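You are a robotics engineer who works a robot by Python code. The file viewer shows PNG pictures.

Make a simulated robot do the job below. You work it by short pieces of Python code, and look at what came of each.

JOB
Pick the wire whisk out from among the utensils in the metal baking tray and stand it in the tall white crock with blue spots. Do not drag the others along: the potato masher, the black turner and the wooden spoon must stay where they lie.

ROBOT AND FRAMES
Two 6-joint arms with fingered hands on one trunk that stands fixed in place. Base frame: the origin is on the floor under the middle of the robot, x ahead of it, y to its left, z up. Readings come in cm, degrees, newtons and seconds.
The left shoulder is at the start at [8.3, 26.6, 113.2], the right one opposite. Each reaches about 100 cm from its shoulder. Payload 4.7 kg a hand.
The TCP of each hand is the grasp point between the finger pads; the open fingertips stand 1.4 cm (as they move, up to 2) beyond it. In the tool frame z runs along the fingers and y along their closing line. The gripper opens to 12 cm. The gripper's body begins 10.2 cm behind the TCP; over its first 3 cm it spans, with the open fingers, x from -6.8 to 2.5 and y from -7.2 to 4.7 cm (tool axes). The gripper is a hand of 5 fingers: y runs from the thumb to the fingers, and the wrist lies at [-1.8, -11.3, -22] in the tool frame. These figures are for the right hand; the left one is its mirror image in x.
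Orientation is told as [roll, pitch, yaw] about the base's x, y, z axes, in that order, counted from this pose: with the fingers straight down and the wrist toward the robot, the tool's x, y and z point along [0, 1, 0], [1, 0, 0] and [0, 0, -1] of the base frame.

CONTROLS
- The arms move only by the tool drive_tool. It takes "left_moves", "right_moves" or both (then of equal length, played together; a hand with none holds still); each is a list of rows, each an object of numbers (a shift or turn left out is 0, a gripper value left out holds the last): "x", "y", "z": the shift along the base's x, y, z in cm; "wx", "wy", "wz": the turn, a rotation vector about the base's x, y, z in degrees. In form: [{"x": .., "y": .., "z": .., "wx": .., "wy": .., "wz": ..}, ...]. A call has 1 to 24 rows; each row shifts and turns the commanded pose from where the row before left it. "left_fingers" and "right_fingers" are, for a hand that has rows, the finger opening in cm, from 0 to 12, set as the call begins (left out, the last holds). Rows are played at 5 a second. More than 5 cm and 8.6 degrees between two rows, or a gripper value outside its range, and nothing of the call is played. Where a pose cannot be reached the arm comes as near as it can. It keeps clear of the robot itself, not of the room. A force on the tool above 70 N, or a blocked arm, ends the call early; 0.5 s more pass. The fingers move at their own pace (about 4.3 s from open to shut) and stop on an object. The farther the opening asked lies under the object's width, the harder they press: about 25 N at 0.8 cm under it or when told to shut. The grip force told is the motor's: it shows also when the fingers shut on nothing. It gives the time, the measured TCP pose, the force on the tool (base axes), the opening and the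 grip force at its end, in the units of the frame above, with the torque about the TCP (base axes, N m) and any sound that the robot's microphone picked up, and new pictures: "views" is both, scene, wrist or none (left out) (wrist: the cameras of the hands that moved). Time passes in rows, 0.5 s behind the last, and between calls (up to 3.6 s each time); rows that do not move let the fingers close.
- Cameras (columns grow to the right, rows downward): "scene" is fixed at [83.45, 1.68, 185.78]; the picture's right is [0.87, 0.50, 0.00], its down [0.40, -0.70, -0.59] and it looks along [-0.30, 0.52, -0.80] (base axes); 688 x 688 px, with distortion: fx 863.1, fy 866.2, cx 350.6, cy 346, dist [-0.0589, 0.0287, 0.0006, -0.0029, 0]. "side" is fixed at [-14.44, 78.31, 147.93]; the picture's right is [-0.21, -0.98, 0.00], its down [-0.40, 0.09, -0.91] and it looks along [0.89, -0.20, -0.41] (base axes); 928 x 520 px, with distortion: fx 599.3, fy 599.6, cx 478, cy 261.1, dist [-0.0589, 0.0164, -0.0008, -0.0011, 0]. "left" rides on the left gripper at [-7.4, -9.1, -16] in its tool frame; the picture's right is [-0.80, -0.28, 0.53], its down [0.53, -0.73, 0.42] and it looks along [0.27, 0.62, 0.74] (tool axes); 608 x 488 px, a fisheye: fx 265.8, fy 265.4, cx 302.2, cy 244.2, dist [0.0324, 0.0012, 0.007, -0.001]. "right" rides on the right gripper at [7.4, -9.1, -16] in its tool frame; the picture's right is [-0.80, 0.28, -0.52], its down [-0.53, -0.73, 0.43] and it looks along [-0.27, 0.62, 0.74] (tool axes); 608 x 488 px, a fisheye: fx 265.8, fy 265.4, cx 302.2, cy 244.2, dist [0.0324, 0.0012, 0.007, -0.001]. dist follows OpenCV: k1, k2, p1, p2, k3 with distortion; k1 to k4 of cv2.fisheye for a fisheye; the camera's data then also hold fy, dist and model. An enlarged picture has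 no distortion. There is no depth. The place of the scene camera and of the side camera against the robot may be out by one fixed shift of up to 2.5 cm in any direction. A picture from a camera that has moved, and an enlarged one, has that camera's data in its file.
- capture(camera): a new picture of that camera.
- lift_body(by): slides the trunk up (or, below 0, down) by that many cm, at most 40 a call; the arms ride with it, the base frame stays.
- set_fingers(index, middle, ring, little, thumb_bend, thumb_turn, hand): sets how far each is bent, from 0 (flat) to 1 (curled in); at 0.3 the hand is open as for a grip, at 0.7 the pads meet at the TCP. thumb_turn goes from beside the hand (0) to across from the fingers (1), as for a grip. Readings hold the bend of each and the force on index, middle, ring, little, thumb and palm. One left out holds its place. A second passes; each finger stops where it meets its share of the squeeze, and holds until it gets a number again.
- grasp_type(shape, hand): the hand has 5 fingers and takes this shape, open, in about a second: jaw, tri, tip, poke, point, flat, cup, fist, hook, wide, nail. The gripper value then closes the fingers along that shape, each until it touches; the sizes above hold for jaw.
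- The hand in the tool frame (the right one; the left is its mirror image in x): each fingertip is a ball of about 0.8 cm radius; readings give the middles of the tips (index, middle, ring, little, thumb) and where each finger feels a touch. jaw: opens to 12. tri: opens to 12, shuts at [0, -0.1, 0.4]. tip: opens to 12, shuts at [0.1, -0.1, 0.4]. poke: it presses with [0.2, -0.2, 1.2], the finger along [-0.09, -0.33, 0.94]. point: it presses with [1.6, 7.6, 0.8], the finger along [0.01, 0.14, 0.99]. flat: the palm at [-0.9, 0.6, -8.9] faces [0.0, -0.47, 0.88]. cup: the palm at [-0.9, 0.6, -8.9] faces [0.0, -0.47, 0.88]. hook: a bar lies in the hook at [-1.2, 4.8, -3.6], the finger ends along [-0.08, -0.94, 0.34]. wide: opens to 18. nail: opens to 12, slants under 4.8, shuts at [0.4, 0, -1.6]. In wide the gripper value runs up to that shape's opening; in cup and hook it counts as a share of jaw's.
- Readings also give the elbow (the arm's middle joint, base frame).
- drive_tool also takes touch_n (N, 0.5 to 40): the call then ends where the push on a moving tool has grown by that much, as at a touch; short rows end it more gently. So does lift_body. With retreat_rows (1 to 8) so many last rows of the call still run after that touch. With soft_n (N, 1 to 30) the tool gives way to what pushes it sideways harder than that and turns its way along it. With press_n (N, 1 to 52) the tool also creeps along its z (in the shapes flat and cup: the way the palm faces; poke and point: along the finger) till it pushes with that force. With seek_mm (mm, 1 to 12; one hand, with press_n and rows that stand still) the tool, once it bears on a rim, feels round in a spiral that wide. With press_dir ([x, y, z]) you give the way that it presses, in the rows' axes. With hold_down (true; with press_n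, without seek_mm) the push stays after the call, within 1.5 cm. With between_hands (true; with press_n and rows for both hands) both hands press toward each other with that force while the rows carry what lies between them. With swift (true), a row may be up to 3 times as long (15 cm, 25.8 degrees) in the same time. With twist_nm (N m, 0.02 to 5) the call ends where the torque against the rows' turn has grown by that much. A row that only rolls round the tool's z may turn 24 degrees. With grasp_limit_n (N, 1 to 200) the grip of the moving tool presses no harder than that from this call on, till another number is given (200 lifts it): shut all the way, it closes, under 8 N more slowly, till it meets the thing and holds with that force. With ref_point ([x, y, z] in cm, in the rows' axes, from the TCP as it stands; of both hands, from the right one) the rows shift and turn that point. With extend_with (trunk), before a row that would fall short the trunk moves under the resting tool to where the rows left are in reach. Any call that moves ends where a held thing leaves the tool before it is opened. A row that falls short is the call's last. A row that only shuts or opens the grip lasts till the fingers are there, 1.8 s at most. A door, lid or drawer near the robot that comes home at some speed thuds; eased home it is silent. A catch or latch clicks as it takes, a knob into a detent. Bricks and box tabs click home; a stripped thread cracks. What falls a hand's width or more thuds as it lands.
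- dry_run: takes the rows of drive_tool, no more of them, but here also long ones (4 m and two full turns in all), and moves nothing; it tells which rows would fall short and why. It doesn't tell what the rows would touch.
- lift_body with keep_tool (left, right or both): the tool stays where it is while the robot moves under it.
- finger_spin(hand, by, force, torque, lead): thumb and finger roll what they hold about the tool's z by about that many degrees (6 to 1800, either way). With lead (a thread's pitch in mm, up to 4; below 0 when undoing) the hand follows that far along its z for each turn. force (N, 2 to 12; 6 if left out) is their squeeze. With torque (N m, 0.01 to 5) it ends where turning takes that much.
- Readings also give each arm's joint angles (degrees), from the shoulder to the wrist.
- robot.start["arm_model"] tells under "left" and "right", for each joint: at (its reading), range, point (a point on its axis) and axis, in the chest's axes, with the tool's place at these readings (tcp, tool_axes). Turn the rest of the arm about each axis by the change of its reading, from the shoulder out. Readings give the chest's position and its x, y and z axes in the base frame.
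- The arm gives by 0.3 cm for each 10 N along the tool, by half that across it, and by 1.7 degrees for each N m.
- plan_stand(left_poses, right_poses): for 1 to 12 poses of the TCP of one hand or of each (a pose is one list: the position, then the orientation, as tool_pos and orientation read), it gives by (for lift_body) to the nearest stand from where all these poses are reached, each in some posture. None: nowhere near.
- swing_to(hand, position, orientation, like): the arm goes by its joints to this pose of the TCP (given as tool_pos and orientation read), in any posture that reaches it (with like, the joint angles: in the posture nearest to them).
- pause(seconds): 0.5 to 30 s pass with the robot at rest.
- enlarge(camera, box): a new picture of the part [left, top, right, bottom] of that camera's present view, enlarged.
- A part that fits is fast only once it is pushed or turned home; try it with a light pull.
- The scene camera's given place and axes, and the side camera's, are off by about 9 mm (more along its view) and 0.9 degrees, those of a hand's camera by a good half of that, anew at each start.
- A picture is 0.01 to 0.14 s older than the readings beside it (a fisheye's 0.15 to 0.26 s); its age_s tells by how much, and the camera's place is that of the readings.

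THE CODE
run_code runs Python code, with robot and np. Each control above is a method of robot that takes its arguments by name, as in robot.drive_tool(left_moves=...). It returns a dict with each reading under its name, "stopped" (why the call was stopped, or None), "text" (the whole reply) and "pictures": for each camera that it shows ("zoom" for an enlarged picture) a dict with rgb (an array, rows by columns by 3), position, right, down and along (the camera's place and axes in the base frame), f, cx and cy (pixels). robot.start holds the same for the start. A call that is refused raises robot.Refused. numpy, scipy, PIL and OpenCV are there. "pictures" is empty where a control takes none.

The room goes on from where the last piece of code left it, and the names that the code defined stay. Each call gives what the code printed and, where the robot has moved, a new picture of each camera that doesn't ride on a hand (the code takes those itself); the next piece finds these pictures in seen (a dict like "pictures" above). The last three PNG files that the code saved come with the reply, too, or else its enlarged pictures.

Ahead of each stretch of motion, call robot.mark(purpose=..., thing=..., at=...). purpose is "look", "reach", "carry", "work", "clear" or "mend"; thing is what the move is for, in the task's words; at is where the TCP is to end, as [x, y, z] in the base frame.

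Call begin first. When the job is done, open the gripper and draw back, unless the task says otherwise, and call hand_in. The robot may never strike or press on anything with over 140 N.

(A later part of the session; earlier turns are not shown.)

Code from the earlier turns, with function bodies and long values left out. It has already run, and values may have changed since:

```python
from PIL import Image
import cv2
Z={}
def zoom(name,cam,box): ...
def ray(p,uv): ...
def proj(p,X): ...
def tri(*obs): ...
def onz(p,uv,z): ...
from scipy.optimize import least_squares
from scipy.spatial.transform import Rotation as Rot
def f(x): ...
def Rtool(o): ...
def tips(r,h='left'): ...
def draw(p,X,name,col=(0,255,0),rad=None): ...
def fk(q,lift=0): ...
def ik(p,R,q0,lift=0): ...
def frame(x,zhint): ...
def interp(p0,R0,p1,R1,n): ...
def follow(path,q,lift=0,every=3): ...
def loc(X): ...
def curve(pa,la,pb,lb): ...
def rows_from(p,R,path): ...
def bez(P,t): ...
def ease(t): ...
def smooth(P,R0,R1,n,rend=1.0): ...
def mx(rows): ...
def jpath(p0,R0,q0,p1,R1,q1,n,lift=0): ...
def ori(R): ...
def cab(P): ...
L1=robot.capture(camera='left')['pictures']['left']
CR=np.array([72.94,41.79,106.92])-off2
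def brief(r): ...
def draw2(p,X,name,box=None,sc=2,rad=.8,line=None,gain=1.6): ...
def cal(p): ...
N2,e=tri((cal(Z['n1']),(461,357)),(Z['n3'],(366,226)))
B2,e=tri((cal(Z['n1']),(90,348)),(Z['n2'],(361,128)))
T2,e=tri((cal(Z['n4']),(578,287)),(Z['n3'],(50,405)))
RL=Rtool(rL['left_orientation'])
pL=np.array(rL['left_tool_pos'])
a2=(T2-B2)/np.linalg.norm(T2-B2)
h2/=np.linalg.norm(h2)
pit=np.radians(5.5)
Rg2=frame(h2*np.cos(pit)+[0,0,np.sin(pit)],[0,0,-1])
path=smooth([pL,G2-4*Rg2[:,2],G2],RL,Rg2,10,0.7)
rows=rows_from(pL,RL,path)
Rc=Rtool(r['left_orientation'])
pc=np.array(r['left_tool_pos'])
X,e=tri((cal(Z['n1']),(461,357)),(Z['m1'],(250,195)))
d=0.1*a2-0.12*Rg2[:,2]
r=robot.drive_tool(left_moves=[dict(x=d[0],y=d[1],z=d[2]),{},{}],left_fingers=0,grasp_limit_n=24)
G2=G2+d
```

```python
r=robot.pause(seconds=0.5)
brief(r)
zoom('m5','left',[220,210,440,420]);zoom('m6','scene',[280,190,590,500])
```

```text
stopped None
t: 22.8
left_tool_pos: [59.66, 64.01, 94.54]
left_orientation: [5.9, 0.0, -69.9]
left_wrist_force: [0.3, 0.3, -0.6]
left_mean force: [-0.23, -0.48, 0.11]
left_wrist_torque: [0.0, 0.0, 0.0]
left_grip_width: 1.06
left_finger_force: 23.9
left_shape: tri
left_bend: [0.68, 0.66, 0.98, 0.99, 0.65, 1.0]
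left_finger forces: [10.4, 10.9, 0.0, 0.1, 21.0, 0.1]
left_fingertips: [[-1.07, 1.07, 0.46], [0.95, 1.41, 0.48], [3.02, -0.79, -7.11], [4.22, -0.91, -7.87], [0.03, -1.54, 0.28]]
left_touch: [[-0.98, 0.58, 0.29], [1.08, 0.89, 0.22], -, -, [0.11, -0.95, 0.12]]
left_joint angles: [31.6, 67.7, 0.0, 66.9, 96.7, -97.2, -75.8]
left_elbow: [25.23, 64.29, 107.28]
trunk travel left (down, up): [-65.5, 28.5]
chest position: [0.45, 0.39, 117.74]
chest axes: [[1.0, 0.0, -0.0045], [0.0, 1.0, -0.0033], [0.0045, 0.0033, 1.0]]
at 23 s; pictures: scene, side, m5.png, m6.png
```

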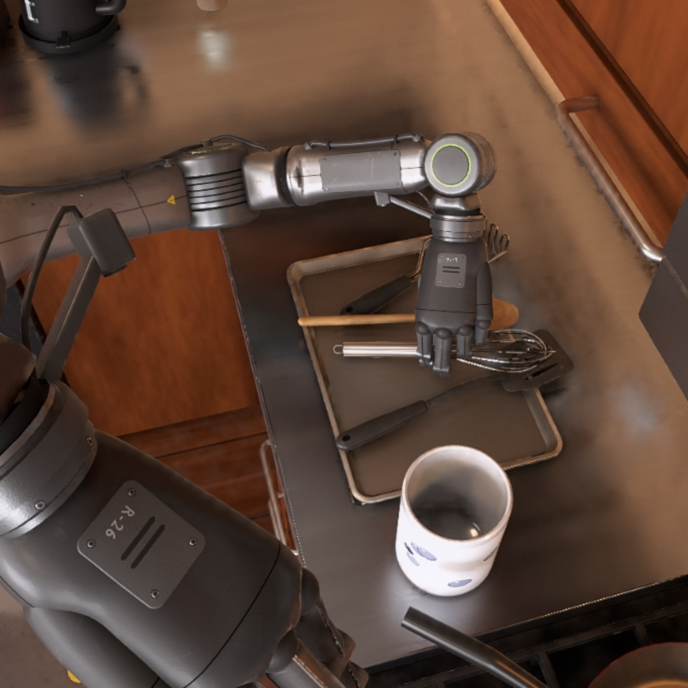

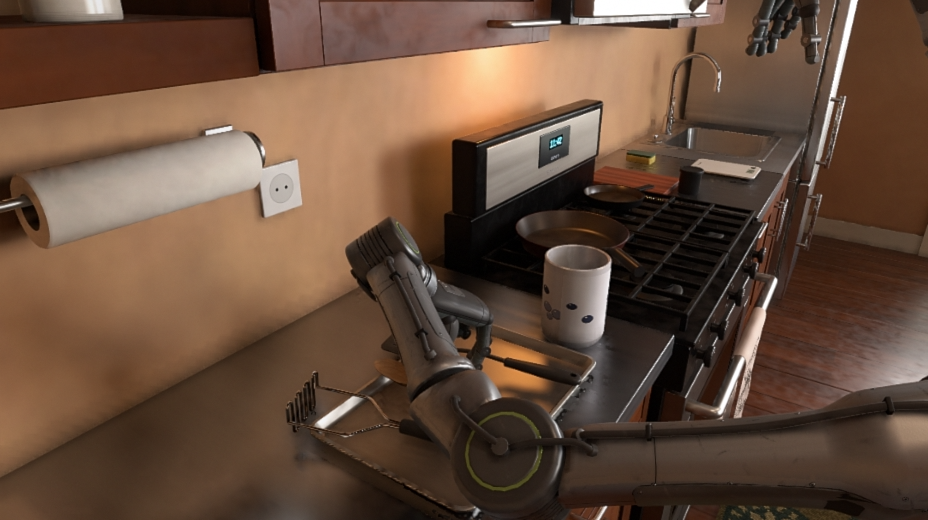

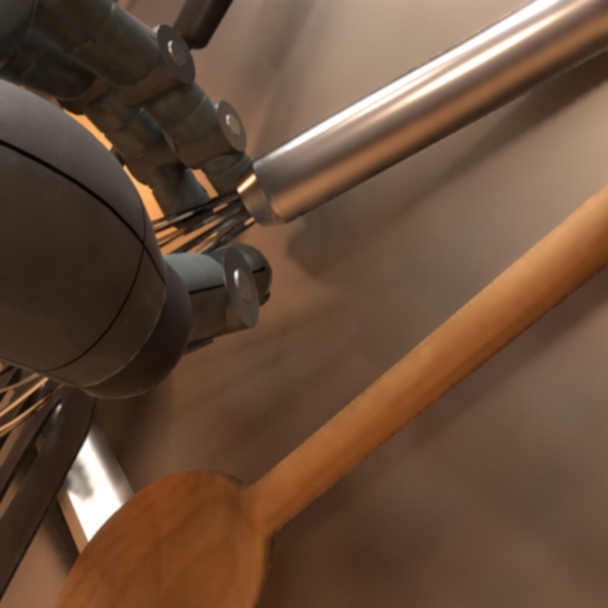

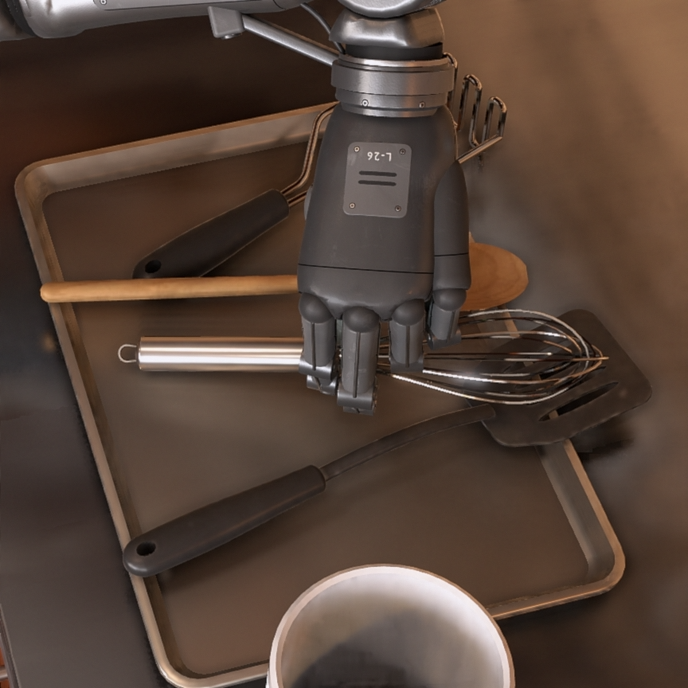

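```python
def ctr(P):
    d=min((91.5-P[0]-P[1])/1.414,(72-(P[1]-P[0]))/1.414)
    return np.hypot(max(d,0),P[2]-91)
ax=np.cross(h2,[0,0,1])
path1=[]
n=12
for k in range(1,n+1):
    t=ease(k/n);Q=Rot.from_rotvec(ax*np.radians(32)*t).as_matrix()
    path1.append((B2+[0,0,2.2*t]+0.8*t*h2+Q@(G2-B2),Q@Rg2))
q=follow(path1,np.array(r['left_joint angles']),5,3);print(ctr(fk(q,5)[2][3]))
rows1=rows_from(G2,Rg2,path1);print(mx(rows1))
d=robot.dry_run(left_moves=rows1)['text'];print(d)
for lift in (5,12,16,20):
  for psi in (-15,0,15):
    h=np.array([np.cos(np.radians(psi)),np.sin(np.radians(psi)),0]);lam=np.radians(22)
    Rp=frame((np.sin(lam)*h+[0,0,np.cos(lam)]),h);qq=q
    for p,R in interp(path1[-1][0]+[0,0,lift-5],path1[-1][1],CR+[0,0,17],Rp,8)+interp(CR+[0,0,17],Rp,CR+[0,0,1.2],Rp,3):
        qq,e=ik(p,R,qq,lift)
    P=fk(qq,lift)[2];print(lift,psi,qq.round(0),round(e,2),'elb',P[3].round(0),round(ctr(P[3]),1))
```

```text
2 [59.6 63.9 96.5] [ 28.  71.   0.  72.  99. -91. -76.] 0.0 elb [ 23.  66. 108.] wr [ 53.  74. 118.]
5 [59.1 63.7 99.3] [ 20.  78.   0.  82. 106. -77. -78.] 0.0 elb [ 18.  68. 112.] wr [ 49.  72. 120.]
8 [ 58.2  63.3 102. ] [  8.  89.   0.  91. 116. -58. -83.] 0.0 elb [ 12.  69. 118.] wr [ 45.  70. 122.]
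11 [ 57.5  63.1 103.5] [ -5. 100.   0.  96. 131. -41. -94.] 0.0 elb [ 10.  69. 125.] wr [ 42.  70. 122.]
35.07709950757153
(np.float64(1.0235243035707555), np.float64(3.508784547389594))
every row is in reach
left fingertips at the last pose, as now bent (base frame): [[57.3, 61.8, 102.6], [58.9, 62.1, 103.8], [55.2, 63.0, 111.1], [55.8, 63.4, 112.4], [57.0, 64.6, 103.4]]
5 -15 [  31.   59.    0.   94.  108.  -62. -115.] 0.0 elb [ 27.  61. 102.] 11.1
5 0 [ 27.  59.   0. 106.  86. -52. -91.] 0.0 elb [ 26.  62. 101.] 10.3
5 15 [ 28.  55.   0. 115.  58. -56. -65.] 0.0 elb [27. 60. 99.] 8.3
12 -15 [  26.   55.    0.   93.  106.  -61. -122.] 0.0 elb [ 26.  60. 105.] 14.5
12 0 [ 22.  54.   0. 105.  84. -50. -98.] 0.0 elb [ 24.  60. 103.] 13.5
12 15 [ 21.  49.   0. 114.  55. -52. -71.] 0.0 elb [ 24.  58. 101.] 11.7
16 -15 [  24.   52.    0.   91.  106.  -60. -126.] 0.0 elb [ 25.  59. 107.] 16.5
16 0 [  19.   51.    0.  103.   84.  -48. -103.] 0.0 elb [ 23.  59. 105.] 15.6
16 15 [ 18.  46.   0. 112.  54. -49. -76.] 0.0 elb [ 23.  56. 102.] 14.1
20 -15 [  22.   49.    0.   89.  105.  -60. -131.] 0.0 elb [ 24.  58. 109.] 18.8
20 0 [  17.   47.    0.  101.   85.  -48. -108.] 0.0 elb [ 22.  57. 107.] 17.9
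20 15 [ 16.  42.   0. 110.  54. -47. -81.] 0.0 elb [ 21.  55. 104.] 16.7
at 23 s; pictures: scene, side
```

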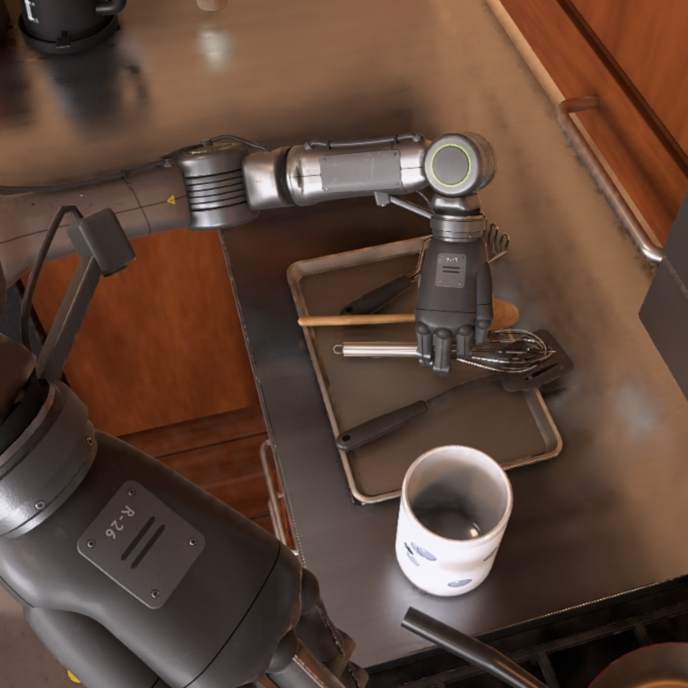

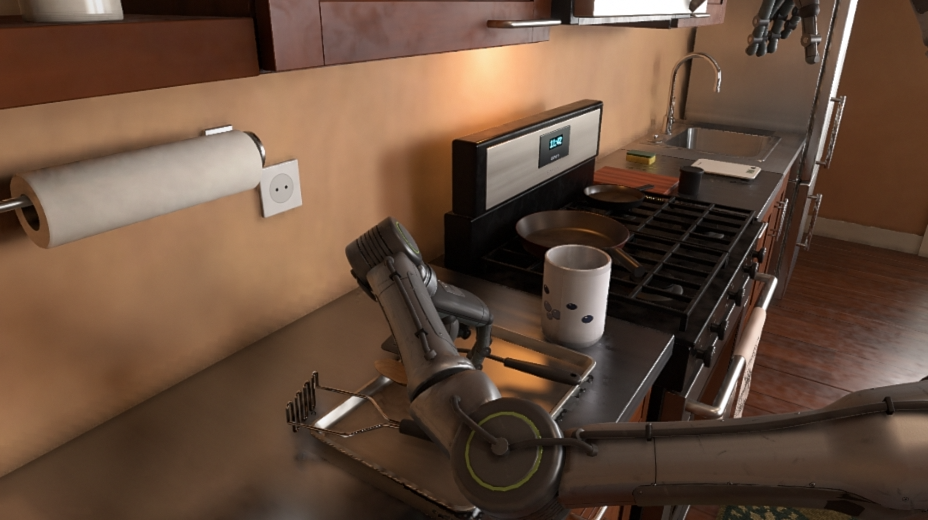

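```python
robot.mark(purpose='carry',thing='wire whisk',at=[float(CR[0]+.5),float(CR[1]),107.6])
path1=[];n=9
for k in range(1,n+1):
    t=ease(k/n);Q=Rot.from_rotvec(ax*np.radians(24)*t).as_matrix()
    path1.append((B2+[0,0,2.2*t]+np.array([2.0,-.6,0])*t*t+Q@(G2-B2),Q@Rg2))
q=follow(path1,np.array(r['left_joint angles']),5,3)
rows1=rows_from(G2,Rg2,path1)
d=robot.dry_run(left_moves=rows1)['text'];print(d)
if d.startswith('every'):
    r=robot.drive_tool(left_moves=rows1);brief(r)
    pc,Rc=path1[-1]
    zoom('k1','left',[220,210,440,420]);zoom('k2','scene',[280,190,590,500]);zoom('k3','left',[240,160,560,400])
```

```text
2 [59.6 63.8 96.9] [ 28.  71.   0.  73. 100. -90. -76.] 0.0 elb [ 23.  66. 109.] wr [ 53.  73. 119.]
5 [ 59.6  63.2 100. ] [ 20.  78.   0.  83. 106. -76. -77.] 0.0 elb [ 18.  68. 112.] wr [ 49.  71. 121.]
8 [ 59.8  62.6 102. ] [ 15.  83.   0.  89. 109. -66. -79.] 0.0 elb [ 15.  69. 114.] wr [ 47.  70. 122.]
every row is in reach
left fingertips at the last pose, as now bent (base frame): [[59.5, 61.3, 101.2], [61.3, 61.6, 102.2], [58.6, 62.9, 109.8], [59.3, 63.3, 111.0], [59.3, 64.1, 101.8]]
stopped None
t: 25.1
left_tool_pos: [59.76, 62.57, 102.11]
left_orientation: [29.3, -0.1, -69.4]
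left_wrist_force: [-0.8, 0.9, 0.0]
left_wrist_torque: [-0.01, -0.02, -0.02]
left_grip_width: 1.05
left_finger_force: 23.7
left_shape: tri
left_bend: [0.68, 0.67, 1.0, 1.0, 0.65, 1.0]
left_finger forces: [10.1, 11.2, 0.0, 0.0, 20.9, 0.0]
left_fingertips: [[-1.07, 1.07, 0.46], [0.95, 1.41, 0.48], [2.98, -0.53, -7.81], [4.36, -0.73, -8.48], [0.0, -1.61, 0.28]]
left_touch: [[-0.92, 0.51, 0.35], [1.13, 0.8, 0.16], -, -, [0.16, -1.06, 0.22]]
left_joint angles: [14.4, 84.6, 0.0, 90.1, 109.9, -64.6, -77.9]
left_elbow: [14.94, 69.0, 115.25]
left joints allow a turn about the tool's z of: [50.0, -40.0]
trunk travel left (down, up): [-65.5, 28.5]
chest position: [0.4, 0.37, 117.81]
chest axes: [[1.0, 0.0, -0.0041], [0.0, 1.0, -0.0033], [0.0041, 0.0033, 1.0]]
at 25 s; pictures: scene, side, k1.png, k2.png, k3.png
```

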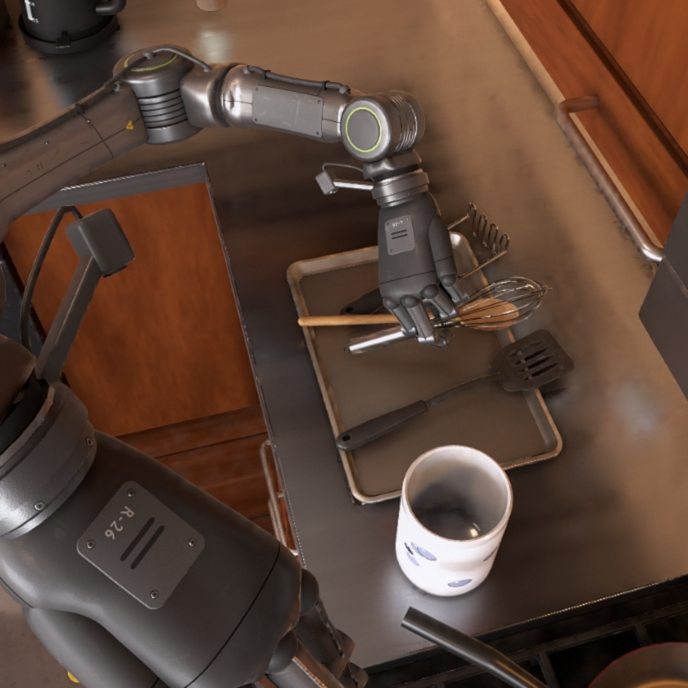

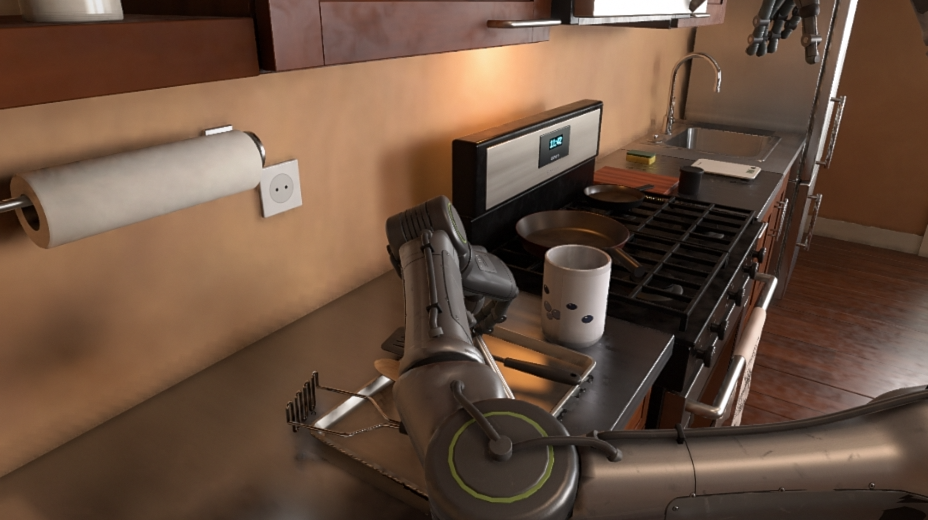

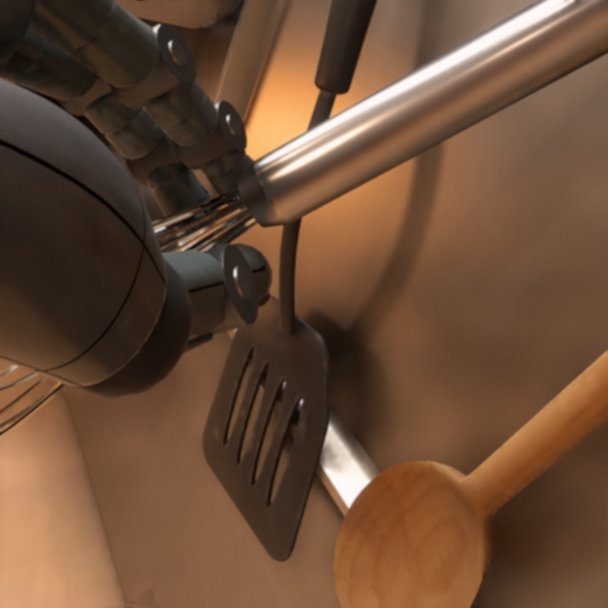

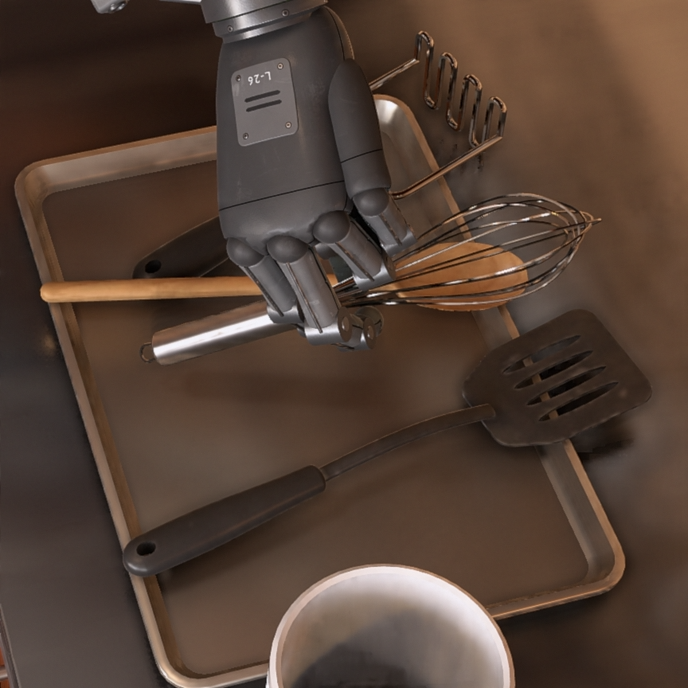

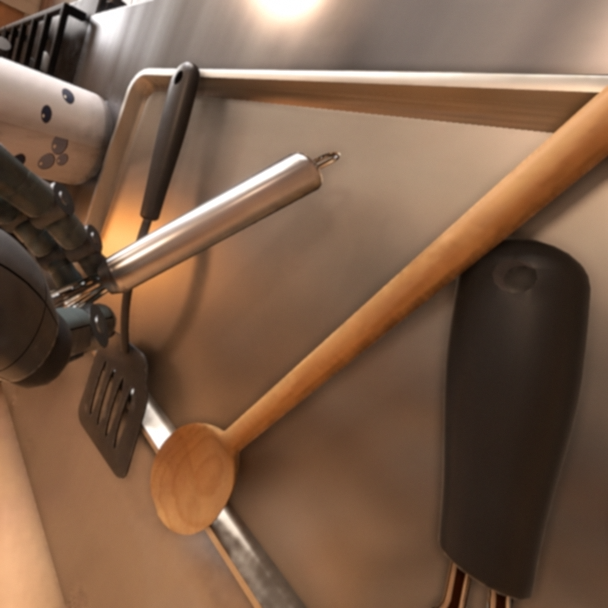

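```python
pm=np.array(r['left_tool_pos']);Rm=Rtool(r['left_orientation'])
Bk,e=tri((cal(Z['k2']),(155,349)),(Z['k3'],(312,168)));print(Bk,e)
bt=(Bk-pm)@Rm;print('butt in tool',bt)
ct=np.array([0,-.1,-.05]);at_=(ct-bt)/np.linalg.norm(ct-bt);print('axis in tool',at_)
lt=bt-1.25*at_;tt=bt+28*at_
print('tip proj',proj(cal(Z['k2']),pm+Rm@tt))
def handpts(op):
    f=(op-1.1)/2
    P=[]
    def ball(c,rad):
        for u in np.linspace(0,np.pi,7):
            for v in np.linspace(0,2*np.pi,12,endpoint=False):
                P.append(np.array(c)+rad*np.array([np.cos(u),np.sin(u)*np.cos(v),np.sin(u)*np.sin(v)]))
    def knob(c,w,rad):
        for x in (-w,0,w):
            for v in np.linspace(0,2*np.pi,12,endpoint=False): P.append(np.array(c)+[x,rad*np.cos(v),rad*np.sin(v)])
    def caps(c0,c1,rad):
        for t in np.linspace(0,1,6): ball(np.array(c0)*(1-t)+np.array(c1)*t,rad)
    tip=[-1.07,1.07+f*1.2,.46];dip=[-1.05,2.7+f*1.05,-.75];pip=[-1.15,4.5+f*.6,-3.6];mcp=[-1.5,3.6,-8.3]
    caps(tip,dip,.82);caps(dip,pip,.85);caps(pip,mcp,1.0);knob(dip,1.0,.8);knob(pip,1.05,.9);ball(mcp,1.3)
    t0=[-.1,-1.6-f,.28];ip=[-.1,-3.5-f*.75,-2.4];tm=[-.1,-4.8-f*.4,-6]
    caps(t0,ip,.95);knob(ip,1.25,1.0);caps(ip,tm,1.1);caps(tm,[0,-5,-10],1.9)
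    return np.array(P)
def dcrock(X):
    rr=np.hypot(X[:,0]-CR[0],X[:,1]-CR[1])
    return np.hypot(np.maximum(np.abs(rr-5.27)-.28,0),np.maximum(X[:,2]-CR[2],0))
HP=np.vstack([handpts(1.1),handpts(3.4)])
def placeR(psi,lam,side=0):
    h=np.array([np.cos(np.radians(psi)),np.sin(np.radians(psi)),0]);l=np.radians(lam)
    w=np.sin(l)*h+np.cos(l)*np.array([0,0,1.])+np.tan(np.radians(side))*np.cross([0,0,1],h)
    return frame(w,h)@frame(at_,[0,0,1]).T,h
for lam,fw in [(10,0),(10,-1),(14,.5),(16,1),(19,1.6),(22,2.2)]:
    Rp,h=placeR(-10,lam)
    out=[]
    for dz in (.6,.9,1.2,1.5,1.8):
        p=CR+fw*h+[0,0,dz];out.append(dcrock(p+HP@Rp.T).min().round(2))
    b=p+Rp@bt;print(lam,fw,np.array(out),'butt r',np.hypot(*(b-CR)[:2]).round(1),'loop z at 1.2',(CR[2]+1.2+(Rp@lt)[2]).round(1))
```

```text
[49.11 58.75 94.81] [array([-0.18, -0.12, -0.01]), array([0.18, 0.12, 0.01])]
butt in tool [-13.44  -0.18   0.83]
axis in tool [ 1.    0.01 -0.07]
tip proj [[600.31 234.21]]
10 0 [0.   0.   0.   0.03 0.12] butt r 2.4 loop z at 1.2 93.2
10 -1 [0.   0.   0.   0.   0.01] butt r 3.4 loop z at 1.2 93.2
14 0.5 [0.   0.   0.   0.2  0.22] butt r 2.8 loop z at 1.2 93.4
16 1 [0.   0.   0.07 0.25 0.3 ] butt r 2.8 loop z at 1.2 93.6
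19 1.6 [0.   0.   0.24 0.27 0.35] butt r 2.8 loop z at 1.2 93.8
22 2.2 [0.   0.12 0.23 0.23 0.3 ] butt r 2.9 loop z at 1.2 94.1
at 25 s; pictures: none, as the robot has not moved
```

```python
HP=np.vstack([handpts(1.1),handpts(3.2)]);HP=HP[HP[:,0]<-0.3]
WS=np.array([bt+s*at_ for s in np.linspace(0,11.5,8)])
res=[]
for lam in (10,14,18,22,26):
  for side in (-8,-4,0,4,8,12):
    Rp,h=placeR(-10,lam,side);l=np.cross([0,0,1],h);HR=HP@Rp.T
    for fw in np.arange(-1,3.1,.5):
      for sd in np.arange(0,2.6,.5):
        p=CR+fw*h+sd*l
        wd=5-1-np.hypot(*(p+WS@Rp.T-CR)[:,:2].T).max()
        if wd<0.9: continue
        for dz in np.arange(0.4,2.6,.1):
            if dcrock(p+[0,0,dz]+HR).min()>0.55:
                res.append((CR[2]+dz+(Rp@lt)[2],lam,side,fw,sd,dz,wd));break
res.sort();print(np.array(res[:15]))
# crock position from the hand cameras
for p,name in ((L1,'c3.png'),(Z['w3'],'c4.png'),(robot.enlarge(camera='right',box=[20,160,160,320])['pictures']['zoom'],'c5.png')):
    th=np.linspace(0,2*np.pi,24,endpoint=False);C=CR+5.53*np.stack([np.cos(th),np.sin(th),0*th],1)
    U=proj(p,np.vstack([C,C-[0,0,15.4]]));lo=np.maximum(U.min(0)-15,0).astype(int);hi=(U.max(0)+15).astype(int)
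    draw2(p,np.vstack([C,C-[0,0,15.4]]),name,[lo[0],lo[1],hi[0],hi[1]],600/(hi-lo).max(),rad=.08,gain=1)
```

```text
[[93.66 10.   -4.    2.5   2.    1.6   0.93]
 [93.71 10.    0.    1.    2.5   1.7   1.05]
 [93.71 10.    0.    1.5   2.5   1.7   1.17]
 [93.71 10.    0.    2.    2.    1.7   1.35]
 [93.71 10.    0.    2.    2.5   1.7   0.94]
 [93.71 10.    0.    2.5   2.    1.7   1.02]
 [93.71 10.    0.    3.    1.5   1.7   0.94]
 [93.81 10.    0.    1.5   2.    1.8   1.63]
 [93.81 10.    0.    2.5   1.5   1.8   1.35]
 [93.84 10.    4.   -0.5   1.5   1.8   1.04]
 [93.84 10.    4.    0.    1.5   1.8   1.53]
 [93.91 10.    0.    1.    2.    1.9   1.48]
 [93.91 10.    0.    1.5   1.5   1.9   2.05]
 [93.91 10.    0.    2.    1.5   1.9   1.73]
 [93.93 14.    0.    1.    1.5   1.7   1.19]]
at 25 s; pictures: c3.png, c4.png, c5.png
```

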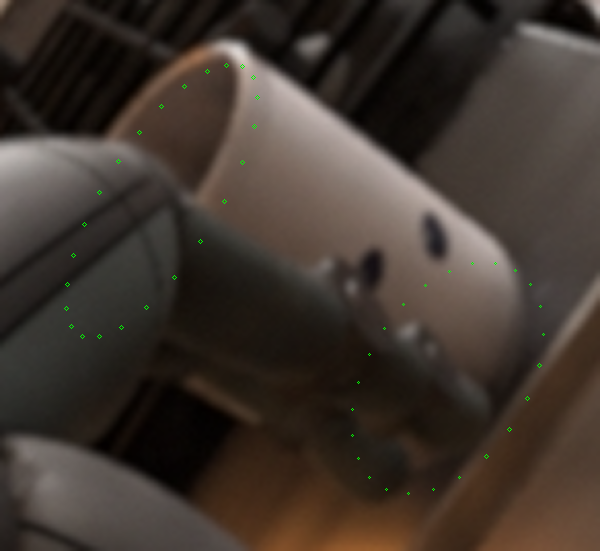

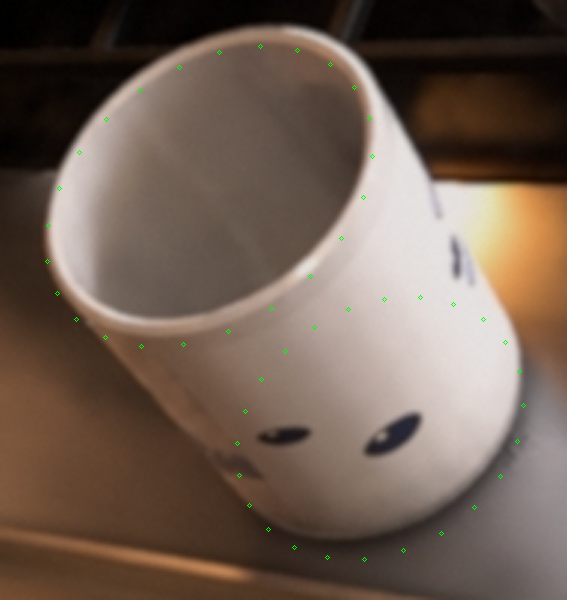

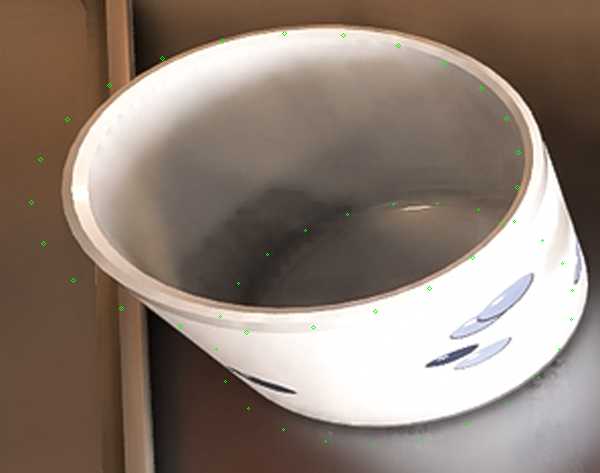

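```python
Rp,h=placeR(-10,12);l=np.cross([0,0,1],h)
A=CR+[0,0,2.8]-1.0*h+0.6*l-Rp@lt
path2=smooth([pc,pc+[1.5,-5,12],A+[-5,8,2.0],A],Rc,Rp,20,0.95)
rows2=rows_from(pc,Rc,path2);print(A,mx(rows2))
q=np.array(r['left_joint angles']);ok=True
for p,R in path2:
    q,e=ik(p,R,q,5);P=fk(q,5)[2]
    lo=p+R@lt;tp=p+R@tt;hd=p+R@(bt+23.5*at_)
    c=[cab(tp),cab(hd)-2.7,cab(P[5])-6,dcrock(np.vstack([lo,p+WS@R.T])).min(),ctr(P[3])-6]
    print(p.round(1),q.round(0),round(e,2),np.round(c,1))
    ok&=min(c)>2.2 and e<.1
d=robot.dry_run(left_moves=rows2)['text'];print(d,ok)
if ok and d.startswith('every'):
    r=robot.drive_tool(left_moves=rows2);brief(r);pc,Rc=path2[-1]
    zoom('q1','left',[240,160,560,400]);zoom('q2','scene',[370,340,590,560]);zoom('q3','side',[490,160,690,300])
```

```text
[ 74.13  41.19 123.69] (np.float64(2.5337833372251857), np.float64(3.7322597712377954))
[ 59.9  62.3 102.8] [ 15.  84.   0.  89. 110. -65. -79.] 0.0 [29.9 29.8 13.8 19.3 18.5]
[ 60.1  61.8 104. ] [ 15.  85.   0.  90. 112. -64. -80.] 0.0 [28.5 28.4 13.2 18.8 19.2]
[ 60.4  61.1 105.3] [ 15.  86.   0.  91. 113. -62. -82.] 0.0 [26.8 26.8 12.5 18.1 20. ]
[ 60.8  60.4 106.9] [ 16.  87.   0.  92. 115. -61. -83.] 0.0 [24.7 24.9 11.8 17.3 20.8]
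[ 61.3  59.4 108.7] [ 17.  88.   0.  92. 116. -60. -84.] 0.0 [22.5 22.8 11.  16.2 21.4]
[ 61.9  58.4 110.6] [ 18.  88.   0.  93. 117. -59. -86.] 0.0 [20.1 20.6 10.3 15.2 21.7]
[ 62.7  57.2 112.6] [ 20.  88.   0.  94. 117. -59. -87.] 0.0 [17.6 18.3  9.6 14.3 21.7]
[ 63.6  55.9 114.5] [ 23.  87.   0.  94. 117. -59. -88.] 0.0 [15.2 16.   9.  13.5 21.4]
[ 64.6  54.5 116.4] [ 26.  85.   0.  94. 116. -59. -89.] 0.0 [12.8 13.8  8.4 12.4 20.7]
[ 65.7  53.  118.1] [ 29.  83.   0.  94. 115. -60. -90.] 0.0 [10.7 11.8  8.  11.2 19.9]
[ 66.8  51.5 119.7] [ 32.  81.   0.  94. 113. -60. -91.] 0.0 [ 8.7 10.1  7.7  9.7 19.1]
[ 67.9  50.  121. ] [ 35.  79.   0.  94. 112. -61. -92.] 0.0 [ 7.2  8.8  7.5  8.1 18.2]
[ 69.   48.5 122.1] [ 38.  76.   0.  94. 110. -61. -94.] 0.0 [ 6.1  7.8  7.4  6.3 17.3]
[ 70.1  47.1 122.9] [ 40.  74.   0.  94. 109. -61. -96.] 0.0 [ 5.6  7.1  7.4  4.7 16.5]
[ 71.1  45.7 123.4] [ 41.  71.   0.  94. 108. -61. -97.] 0.0 [ 5.6  6.8  7.5  3.6 15.7]
[ 71.9  44.5 123.8] [ 42.  69.   0.  93. 107. -61. -99.] 0.0 [ 5.9  6.8  7.7  3.2 14.9]
[ 72.7  43.4 123.9] [  43.   67.    0.   93.  106.  -61. -101.] 0.0 [ 6.3  7.   8.   3.3 14.2]
[ 73.3  42.5 123.9] [  44.   66.    0.   93.  106.  -61. -103.] 0.0 [ 6.8  7.3  8.3  3.8 13.6]
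[ 73.8  41.7 123.8] [  44.   64.    0.   93.  105.  -61. -104.] 0.0 [ 7.2  7.5  8.5  4.3 13. ]
[ 74.1  41.2 123.7] [  45.   64.    0.   93.  104.  -61. -103.] 0.0 [ 7.4  7.7  8.7  4.7 12.7]
every row is in reach
left fingertips at the last pose, as now bent (base frame): [[74.1, 40.0, 122.7], [74.5, 39.6, 124.6], [67.5, 42.8, 128.7], [67.4, 43.0, 130.2], [74.6, 42.7, 123.7]] True
stopped None
t: 29.8
left_tool_pos: [74.0, 41.23, 123.69]
left_orientation: [74.5, -0.5, -99.9]
left_wrist_force: [-0.2, 0.7, -1.4]
left_wrist_torque: [-0.02, -0.03, 0.05]
left_grip_width: 1.05
left_finger_force: 23.9
left_shape: tri
left_bend: [0.68, 0.67, 1.0, 1.0, 0.65, 1.0]
left_finger forces: [10.0, 11.4, 0.0, 0.0, 21.1, 0.1]
left_fingertips: [[-1.07, 1.07, 0.46], [0.95, 1.41, 0.48], [2.98, -0.53, -7.81], [4.36, -0.73, -8.48], [0.0, -1.61, 0.28]]
left_touch: [[-1.01, 0.65, 0.27], [1.14, 1.0, 0.14], -, -, [0.04, -1.1, 0.27]]
left_joint angles: [44.4, 64.2, 0.0, 94.6, 103.8, -60.1, -102.0]
left_elbow: [30.93, 61.8, 109.88]
left joints allow a turn about the tool's z of: [80.0, -50.0]
trunk travel left (down, up): [-65.5, 28.5]
chest position: [0.62, 0.28, 117.84]
chest axes: [[1.0, 0.0, -0.0047], [0.0, 1.0, -0.0028], [0.0047, 0.0028, 1.0]]
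at 30 s; pictures: scene, side, q1.png, q2.png, q3.png
```

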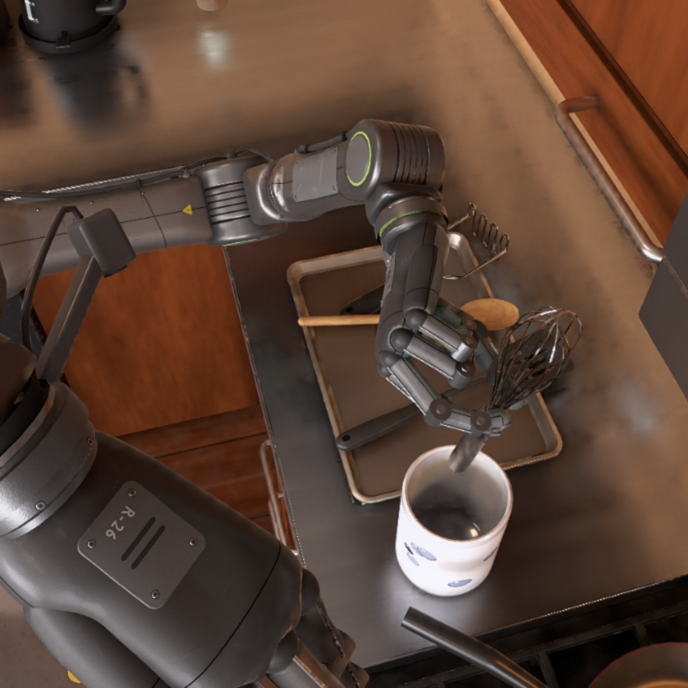

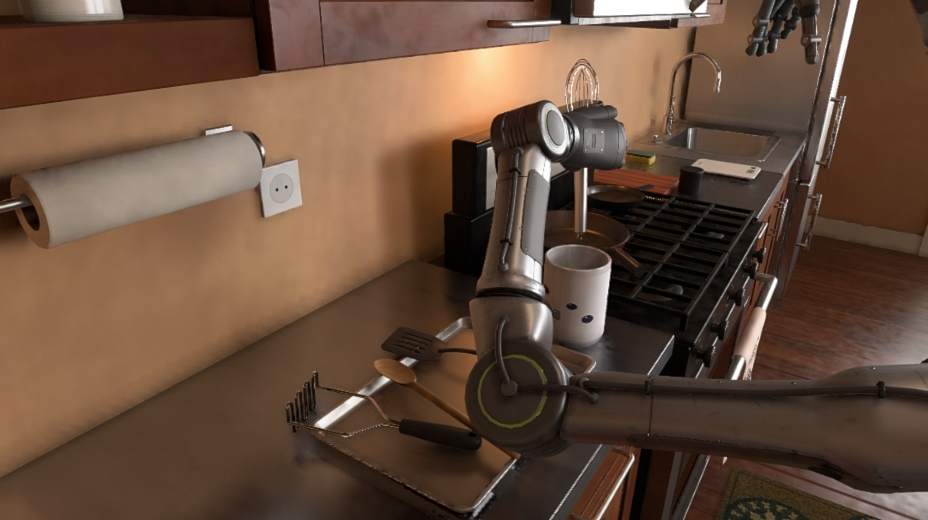

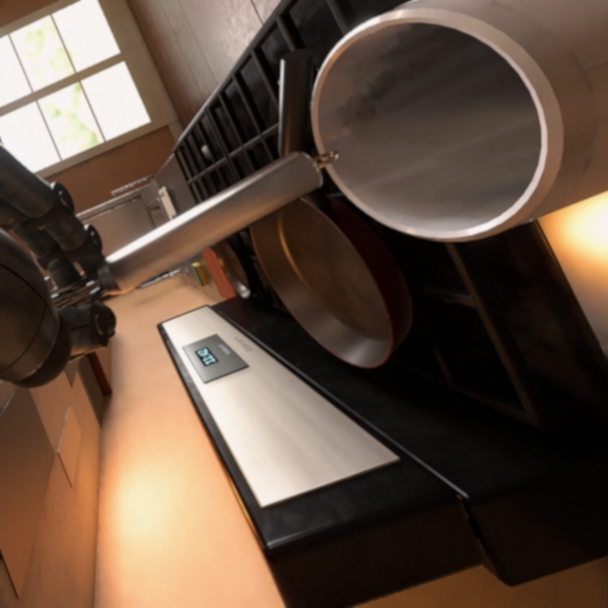

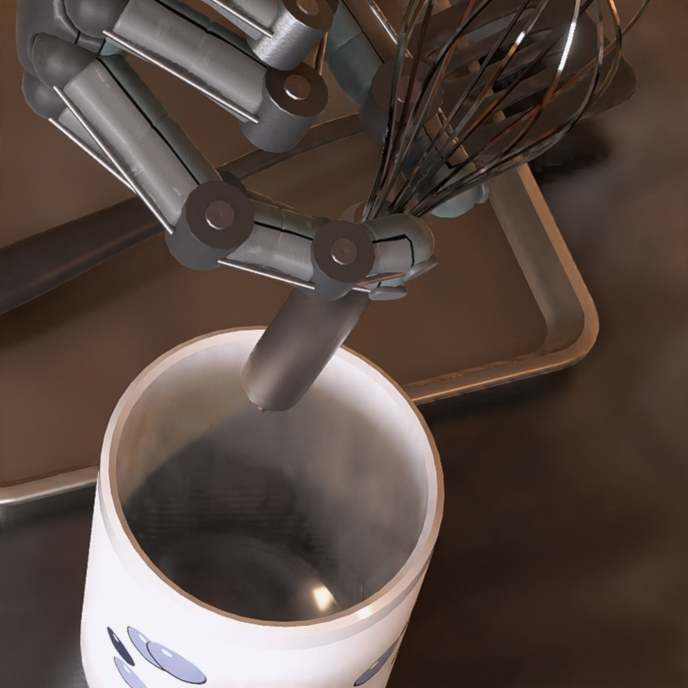

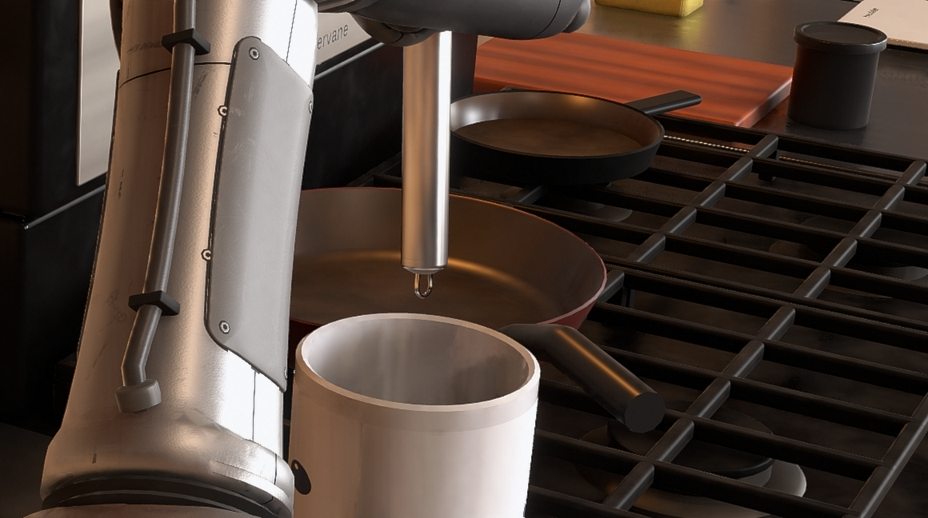

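```python
pm=np.array(r['left_tool_pos']);Rm=Rtool(r['left_orientation'])
X,e=tri((cal(Z['q2']),(261,409)),(cal(Z['q3']),(424,297)));print('loop fixed cams',X,e,'model',pm+Rm@lt,'rel crock',X-CR)
dfix=pm+Rm@lt-X
rim=[(311,110),(345,40),(420,10),(520,47),(560,135),(530,212),(450,241),(360,208)]
def f(x): return [np.hypot(*(onz(Z['q1'],uv,x[2])[:2]-x[:2]))-5.5 for uv in rim]
s=least_squares(f,CR);print('hand cam rim',s.x,s.fun.round(2),'CR',CR,'CR by loop',CR+dfix)
print(proj(Z['q1'],pm+Rm@lt))
# hand joints
for n,uv,x in [('mid PIP',(219,215),2.1),('mid DIP',(342,250),2.0)]:
    o,d=ray(cal(Z['q2']),uv);o=(o+dfix-pm)@Rm;d=d@Rm;print(n,o+d*(x-o[0])/d[0])
```

```text
loop fixed cams [ 71.24  41.15 109.91] [array([0.01, 0.02, 0.01]), array([-0.01, -0.02, -0.01])] model [ 71.01  41.82 109.29] rel crock [-0.73  0.08  3.41]
hand cam rim [ 71.29  41.93 106.51] [ 0.05 -0.1   0.02  0.07 -0.02 -0.01 -0.02  0.01] CR [ 71.96  41.07 106.5 ] CR by loop [ 71.73  41.73 105.88]
[[339.89 154.28]]
mid PIP [ 2.1   4.83 -3.68]
mid DIP [ 2.    3.15 -0.75]
at 30 s; pictures: none, as the robot has not moved
```

```python
C=np.array([71.8,41.4,106.3])
F=C+1.2*h+1.4*l+[0,0,1.75]
robot.mark(purpose='carry',thing='wire whisk',at=F.tolist())
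Mid=F+[0,0,3.0]
path3=smooth([pc,pc-[0,0,5],Mid+[0,0,3],Mid],Rc,Rp,9)
path4=interp(Mid,Rp,F,Rp,6)
q=follow(path3+path4,np.array(r['left_joint angles']),5,5);print(ctr(fk(q,5)[2][3]))
d=robot.dry_run(left_moves=rows_from(pc,Rc,path3+path4))['text'];print(d)
if d.startswith('every'):
    r=robot.drive_tool(left_moves=rows_from(pc,Rc,path3))
    if not r['stopped']:
        r=robot.drive_tool(left_moves=rows_from(Mid,Rp,path4),touch_n=3)
    brief(r);pc,Rc=F,Rp
    zoom('u1','left',[220,160,520,420]);zoom('u2','scene',[360,390,580,610]);zoom('u3','side',[440,150,720,380])
```

```text
4 [ 73.6  42.  115.7] [  35.   62.    0.   95.  106.  -55. -110.] 0.0 elb [ 28.  62. 105.] wr [ 55.  57. 123.]
9 [ 73.2  42.6 110.6] [  30.   61.    0.   96.  107.  -53. -115.] 0.0 elb [ 26.  62. 103.] wr [ 55.  57. 118.]
14 [ 73.2  42.6 108. ] [  28.   59.    0.   95.  107.  -53. -118.] 0.0 elb [ 26.  62. 101.] wr [ 55.  57. 116.]
10.543282357608861
every row is in reach
left fingertips at the last pose, as now bent (base frame): [[73.2, 41.4, 107.0], [73.6, 41.0, 108.9], [66.6, 44.1, 113.1], [66.5, 44.4, 114.6], [73.7, 44.1, 108.0]]
stopped None
t: 34.2
left_tool_pos: [73.12, 42.53, 108.2]
left_orientation: [74.3, 0.0, -99.9]
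left_wrist_force: [0.4, -0.3, -0.5]
left_wrist_torque: [0.01, 0.02, -0.01]
left_grip_width: 0.02
left_finger_force: 16.8
left_shape: tri
left_bend: [0.7, 0.72, 1.0, 1.0, 0.72, 1.0]
left_finger forces: [0.4, 0.6, 0.1, 0.1, 0.7, 0.0]
left_fingertips: [[-1.21, 0.54, 0.55], [1.1, -0.04, 0.22], [2.98, -0.53, -7.81], [4.36, -0.73, -8.48], [-0.15, -0.4, 0.28]]
left_touch: [[-1.0, 1.34, -4.27], [1.47, 1.2, -1.19], -, -, [0.31, -0.81, -2.7]]
left_joint angles: [27.4, 60.0, 0.0, 97.1, 106.5, -51.8, -116.7]
left_elbow: [25.28, 61.88, 101.55]
left joints allow a turn about the tool's z of: [100.0, -60.0]
trunk travel left (down, up): [-65.5, 28.5]
chest position: [0.58, 0.28, 117.84]
chest axes: [[1.0, 0.0, -0.0044], [0.0, 1.0, -0.0028], [0.0044, 0.0028, 1.0]]
at 34 s; pictures: scene, side, u1.png, u2.png, u3.png
```

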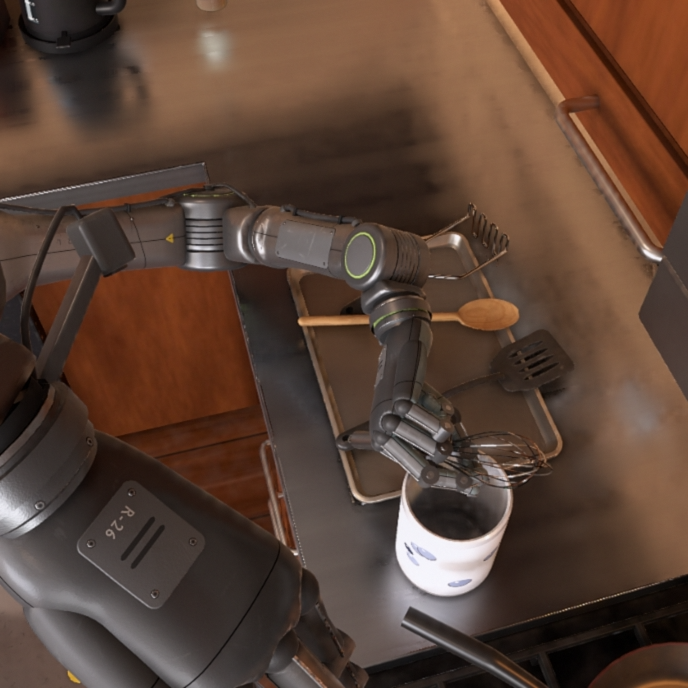

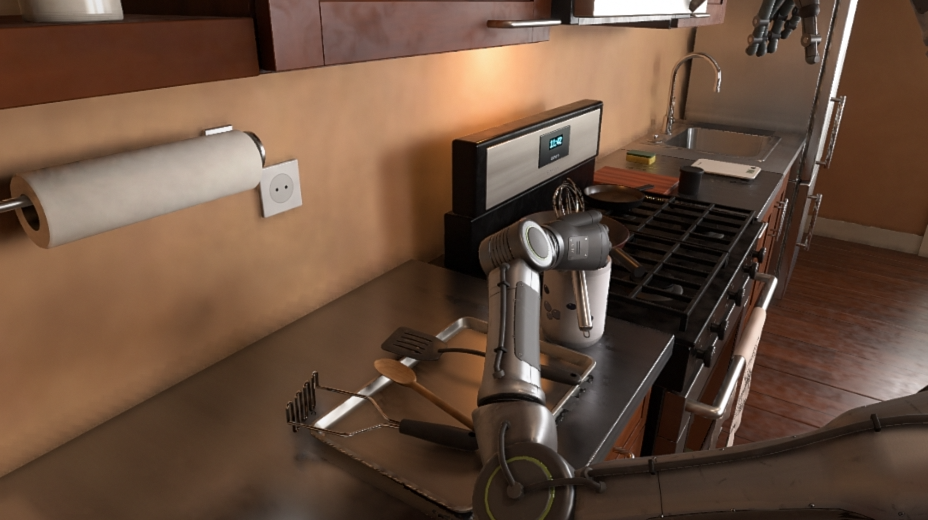

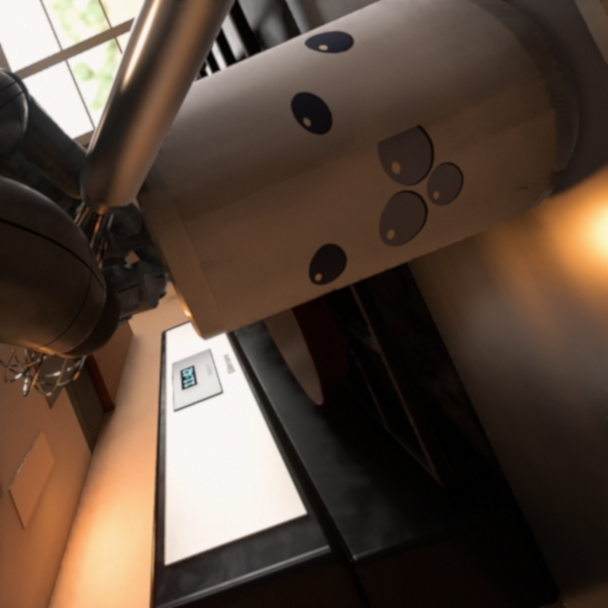

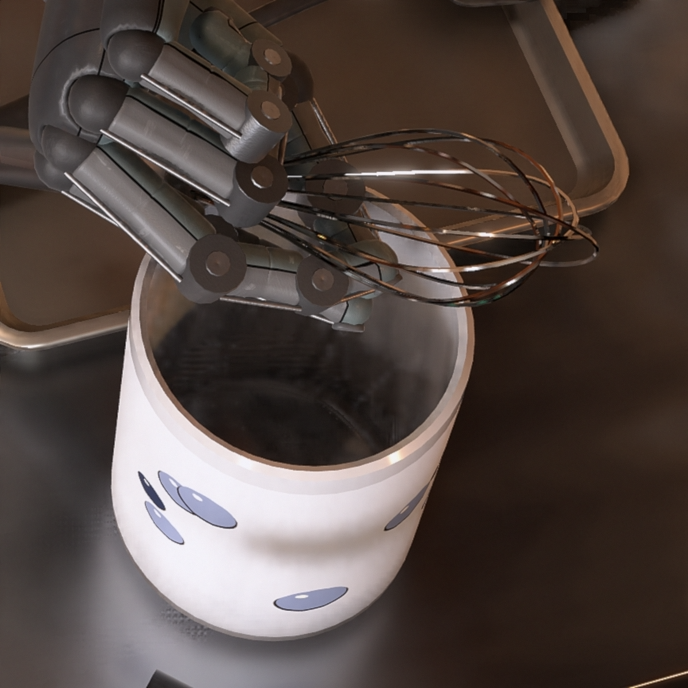

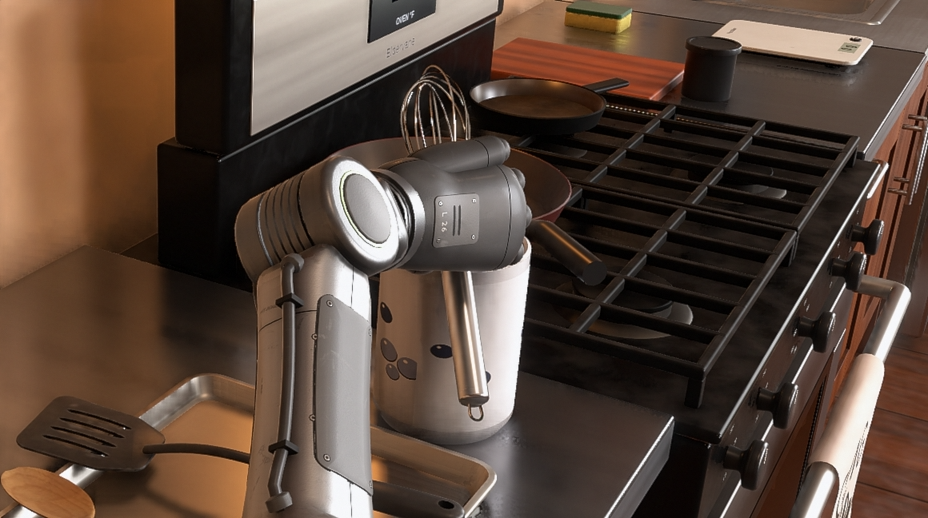

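```python
r=robot.pause(seconds=0.5);brief(r)
zoom('v2','scene',[360,390,580,610]);zoom('v3','side',[440,150,720,380])
zoom('c1b','scene',[370,430,540,610])
def shift(A_,B_,box):
    x0,y0,x1,y1=box
    g=lambda p:cv2.cvtColor(p['rgb'],cv2.COLOR_RGB2GRAY)
    m=cv2.matchTemplate(g(B_)[y0-25:y1+25,x0-25:x1+25],g(A_)[y0:y1,x0:x1],cv2.TM_CCOEFF_NORMED)
    _,v,_,lc=cv2.minMaxLoc(m);return np.array(lc)-25,round(v,2)
print('crock spots shift px',shift(Z['c1'],Z['c1b'],(140,415,285,525)),shift(Z['c1'],Z['c1b'],(300,555,420,610)))
V1=robot.capture(camera='left')['pictures']['left']
Image.fromarray(np.clip(V1['rgb']*1.7,0,255).astype(np.uint8)).resize((1216,976),Image.LANCZOS).save('v1.png')
p=zoom('v4','right',[20,130,170,290])
Image.fromarray(np.hstack([Z['v2']['rgb'][:518],Z['v3']['rgb'][:,250:700]])).save('v5.png')
```

```text
stopped None
t: 34.7
left_tool_pos: [73.14, 42.54, 108.17]
left_orientation: [74.3, 0.0, -99.9]
left_wrist_force: [-1.3, 0.1, -1.1]
left_mean force: [0.03, -0.27, -0.83]
left_wrist_torque: [0.0, -0.04, -0.02]
left_grip_width: 0.02
left_finger_force: 17.2
left_shape: tri
left_bend: [0.7, 0.72, 1.0, 1.0, 0.72, 1.0]
left_finger forces: [0.7, 0.7, 0.0, 0.0, 2.1, 0.1]
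left_fingertips: [[-1.16, 0.42, 0.52], [1.1, -0.04, 0.22], [2.98, -0.53, -7.81], [4.36, -0.73, -8.48], [-0.16, -0.29, 0.18]]
left_touch: [[-0.94, 1.32, -4.37], [1.41, 1.15, -1.37], -, -, [0.21, -0.95, -2.96]]
left_joint angles: [27.4, 60.0, 0.0, 97.1, 106.5, -51.8, -116.7]
left_elbow: [25.28, 61.88, 101.55]
trunk travel left (down, up): [-65.5, 28.5]
chest position: [0.6, 0.29, 117.84]
chest axes: [[1.0, 0.0, -0.0046], [0.0, 1.0, -0.0029], [0.0046, 0.0029, 1.0]]
crock spots shift px (array([0, 0]), 1.0) (array([0, 0]), 1.0)
at 35 s; pictures: scene, side, v1.png, v4.png, v5.png
```

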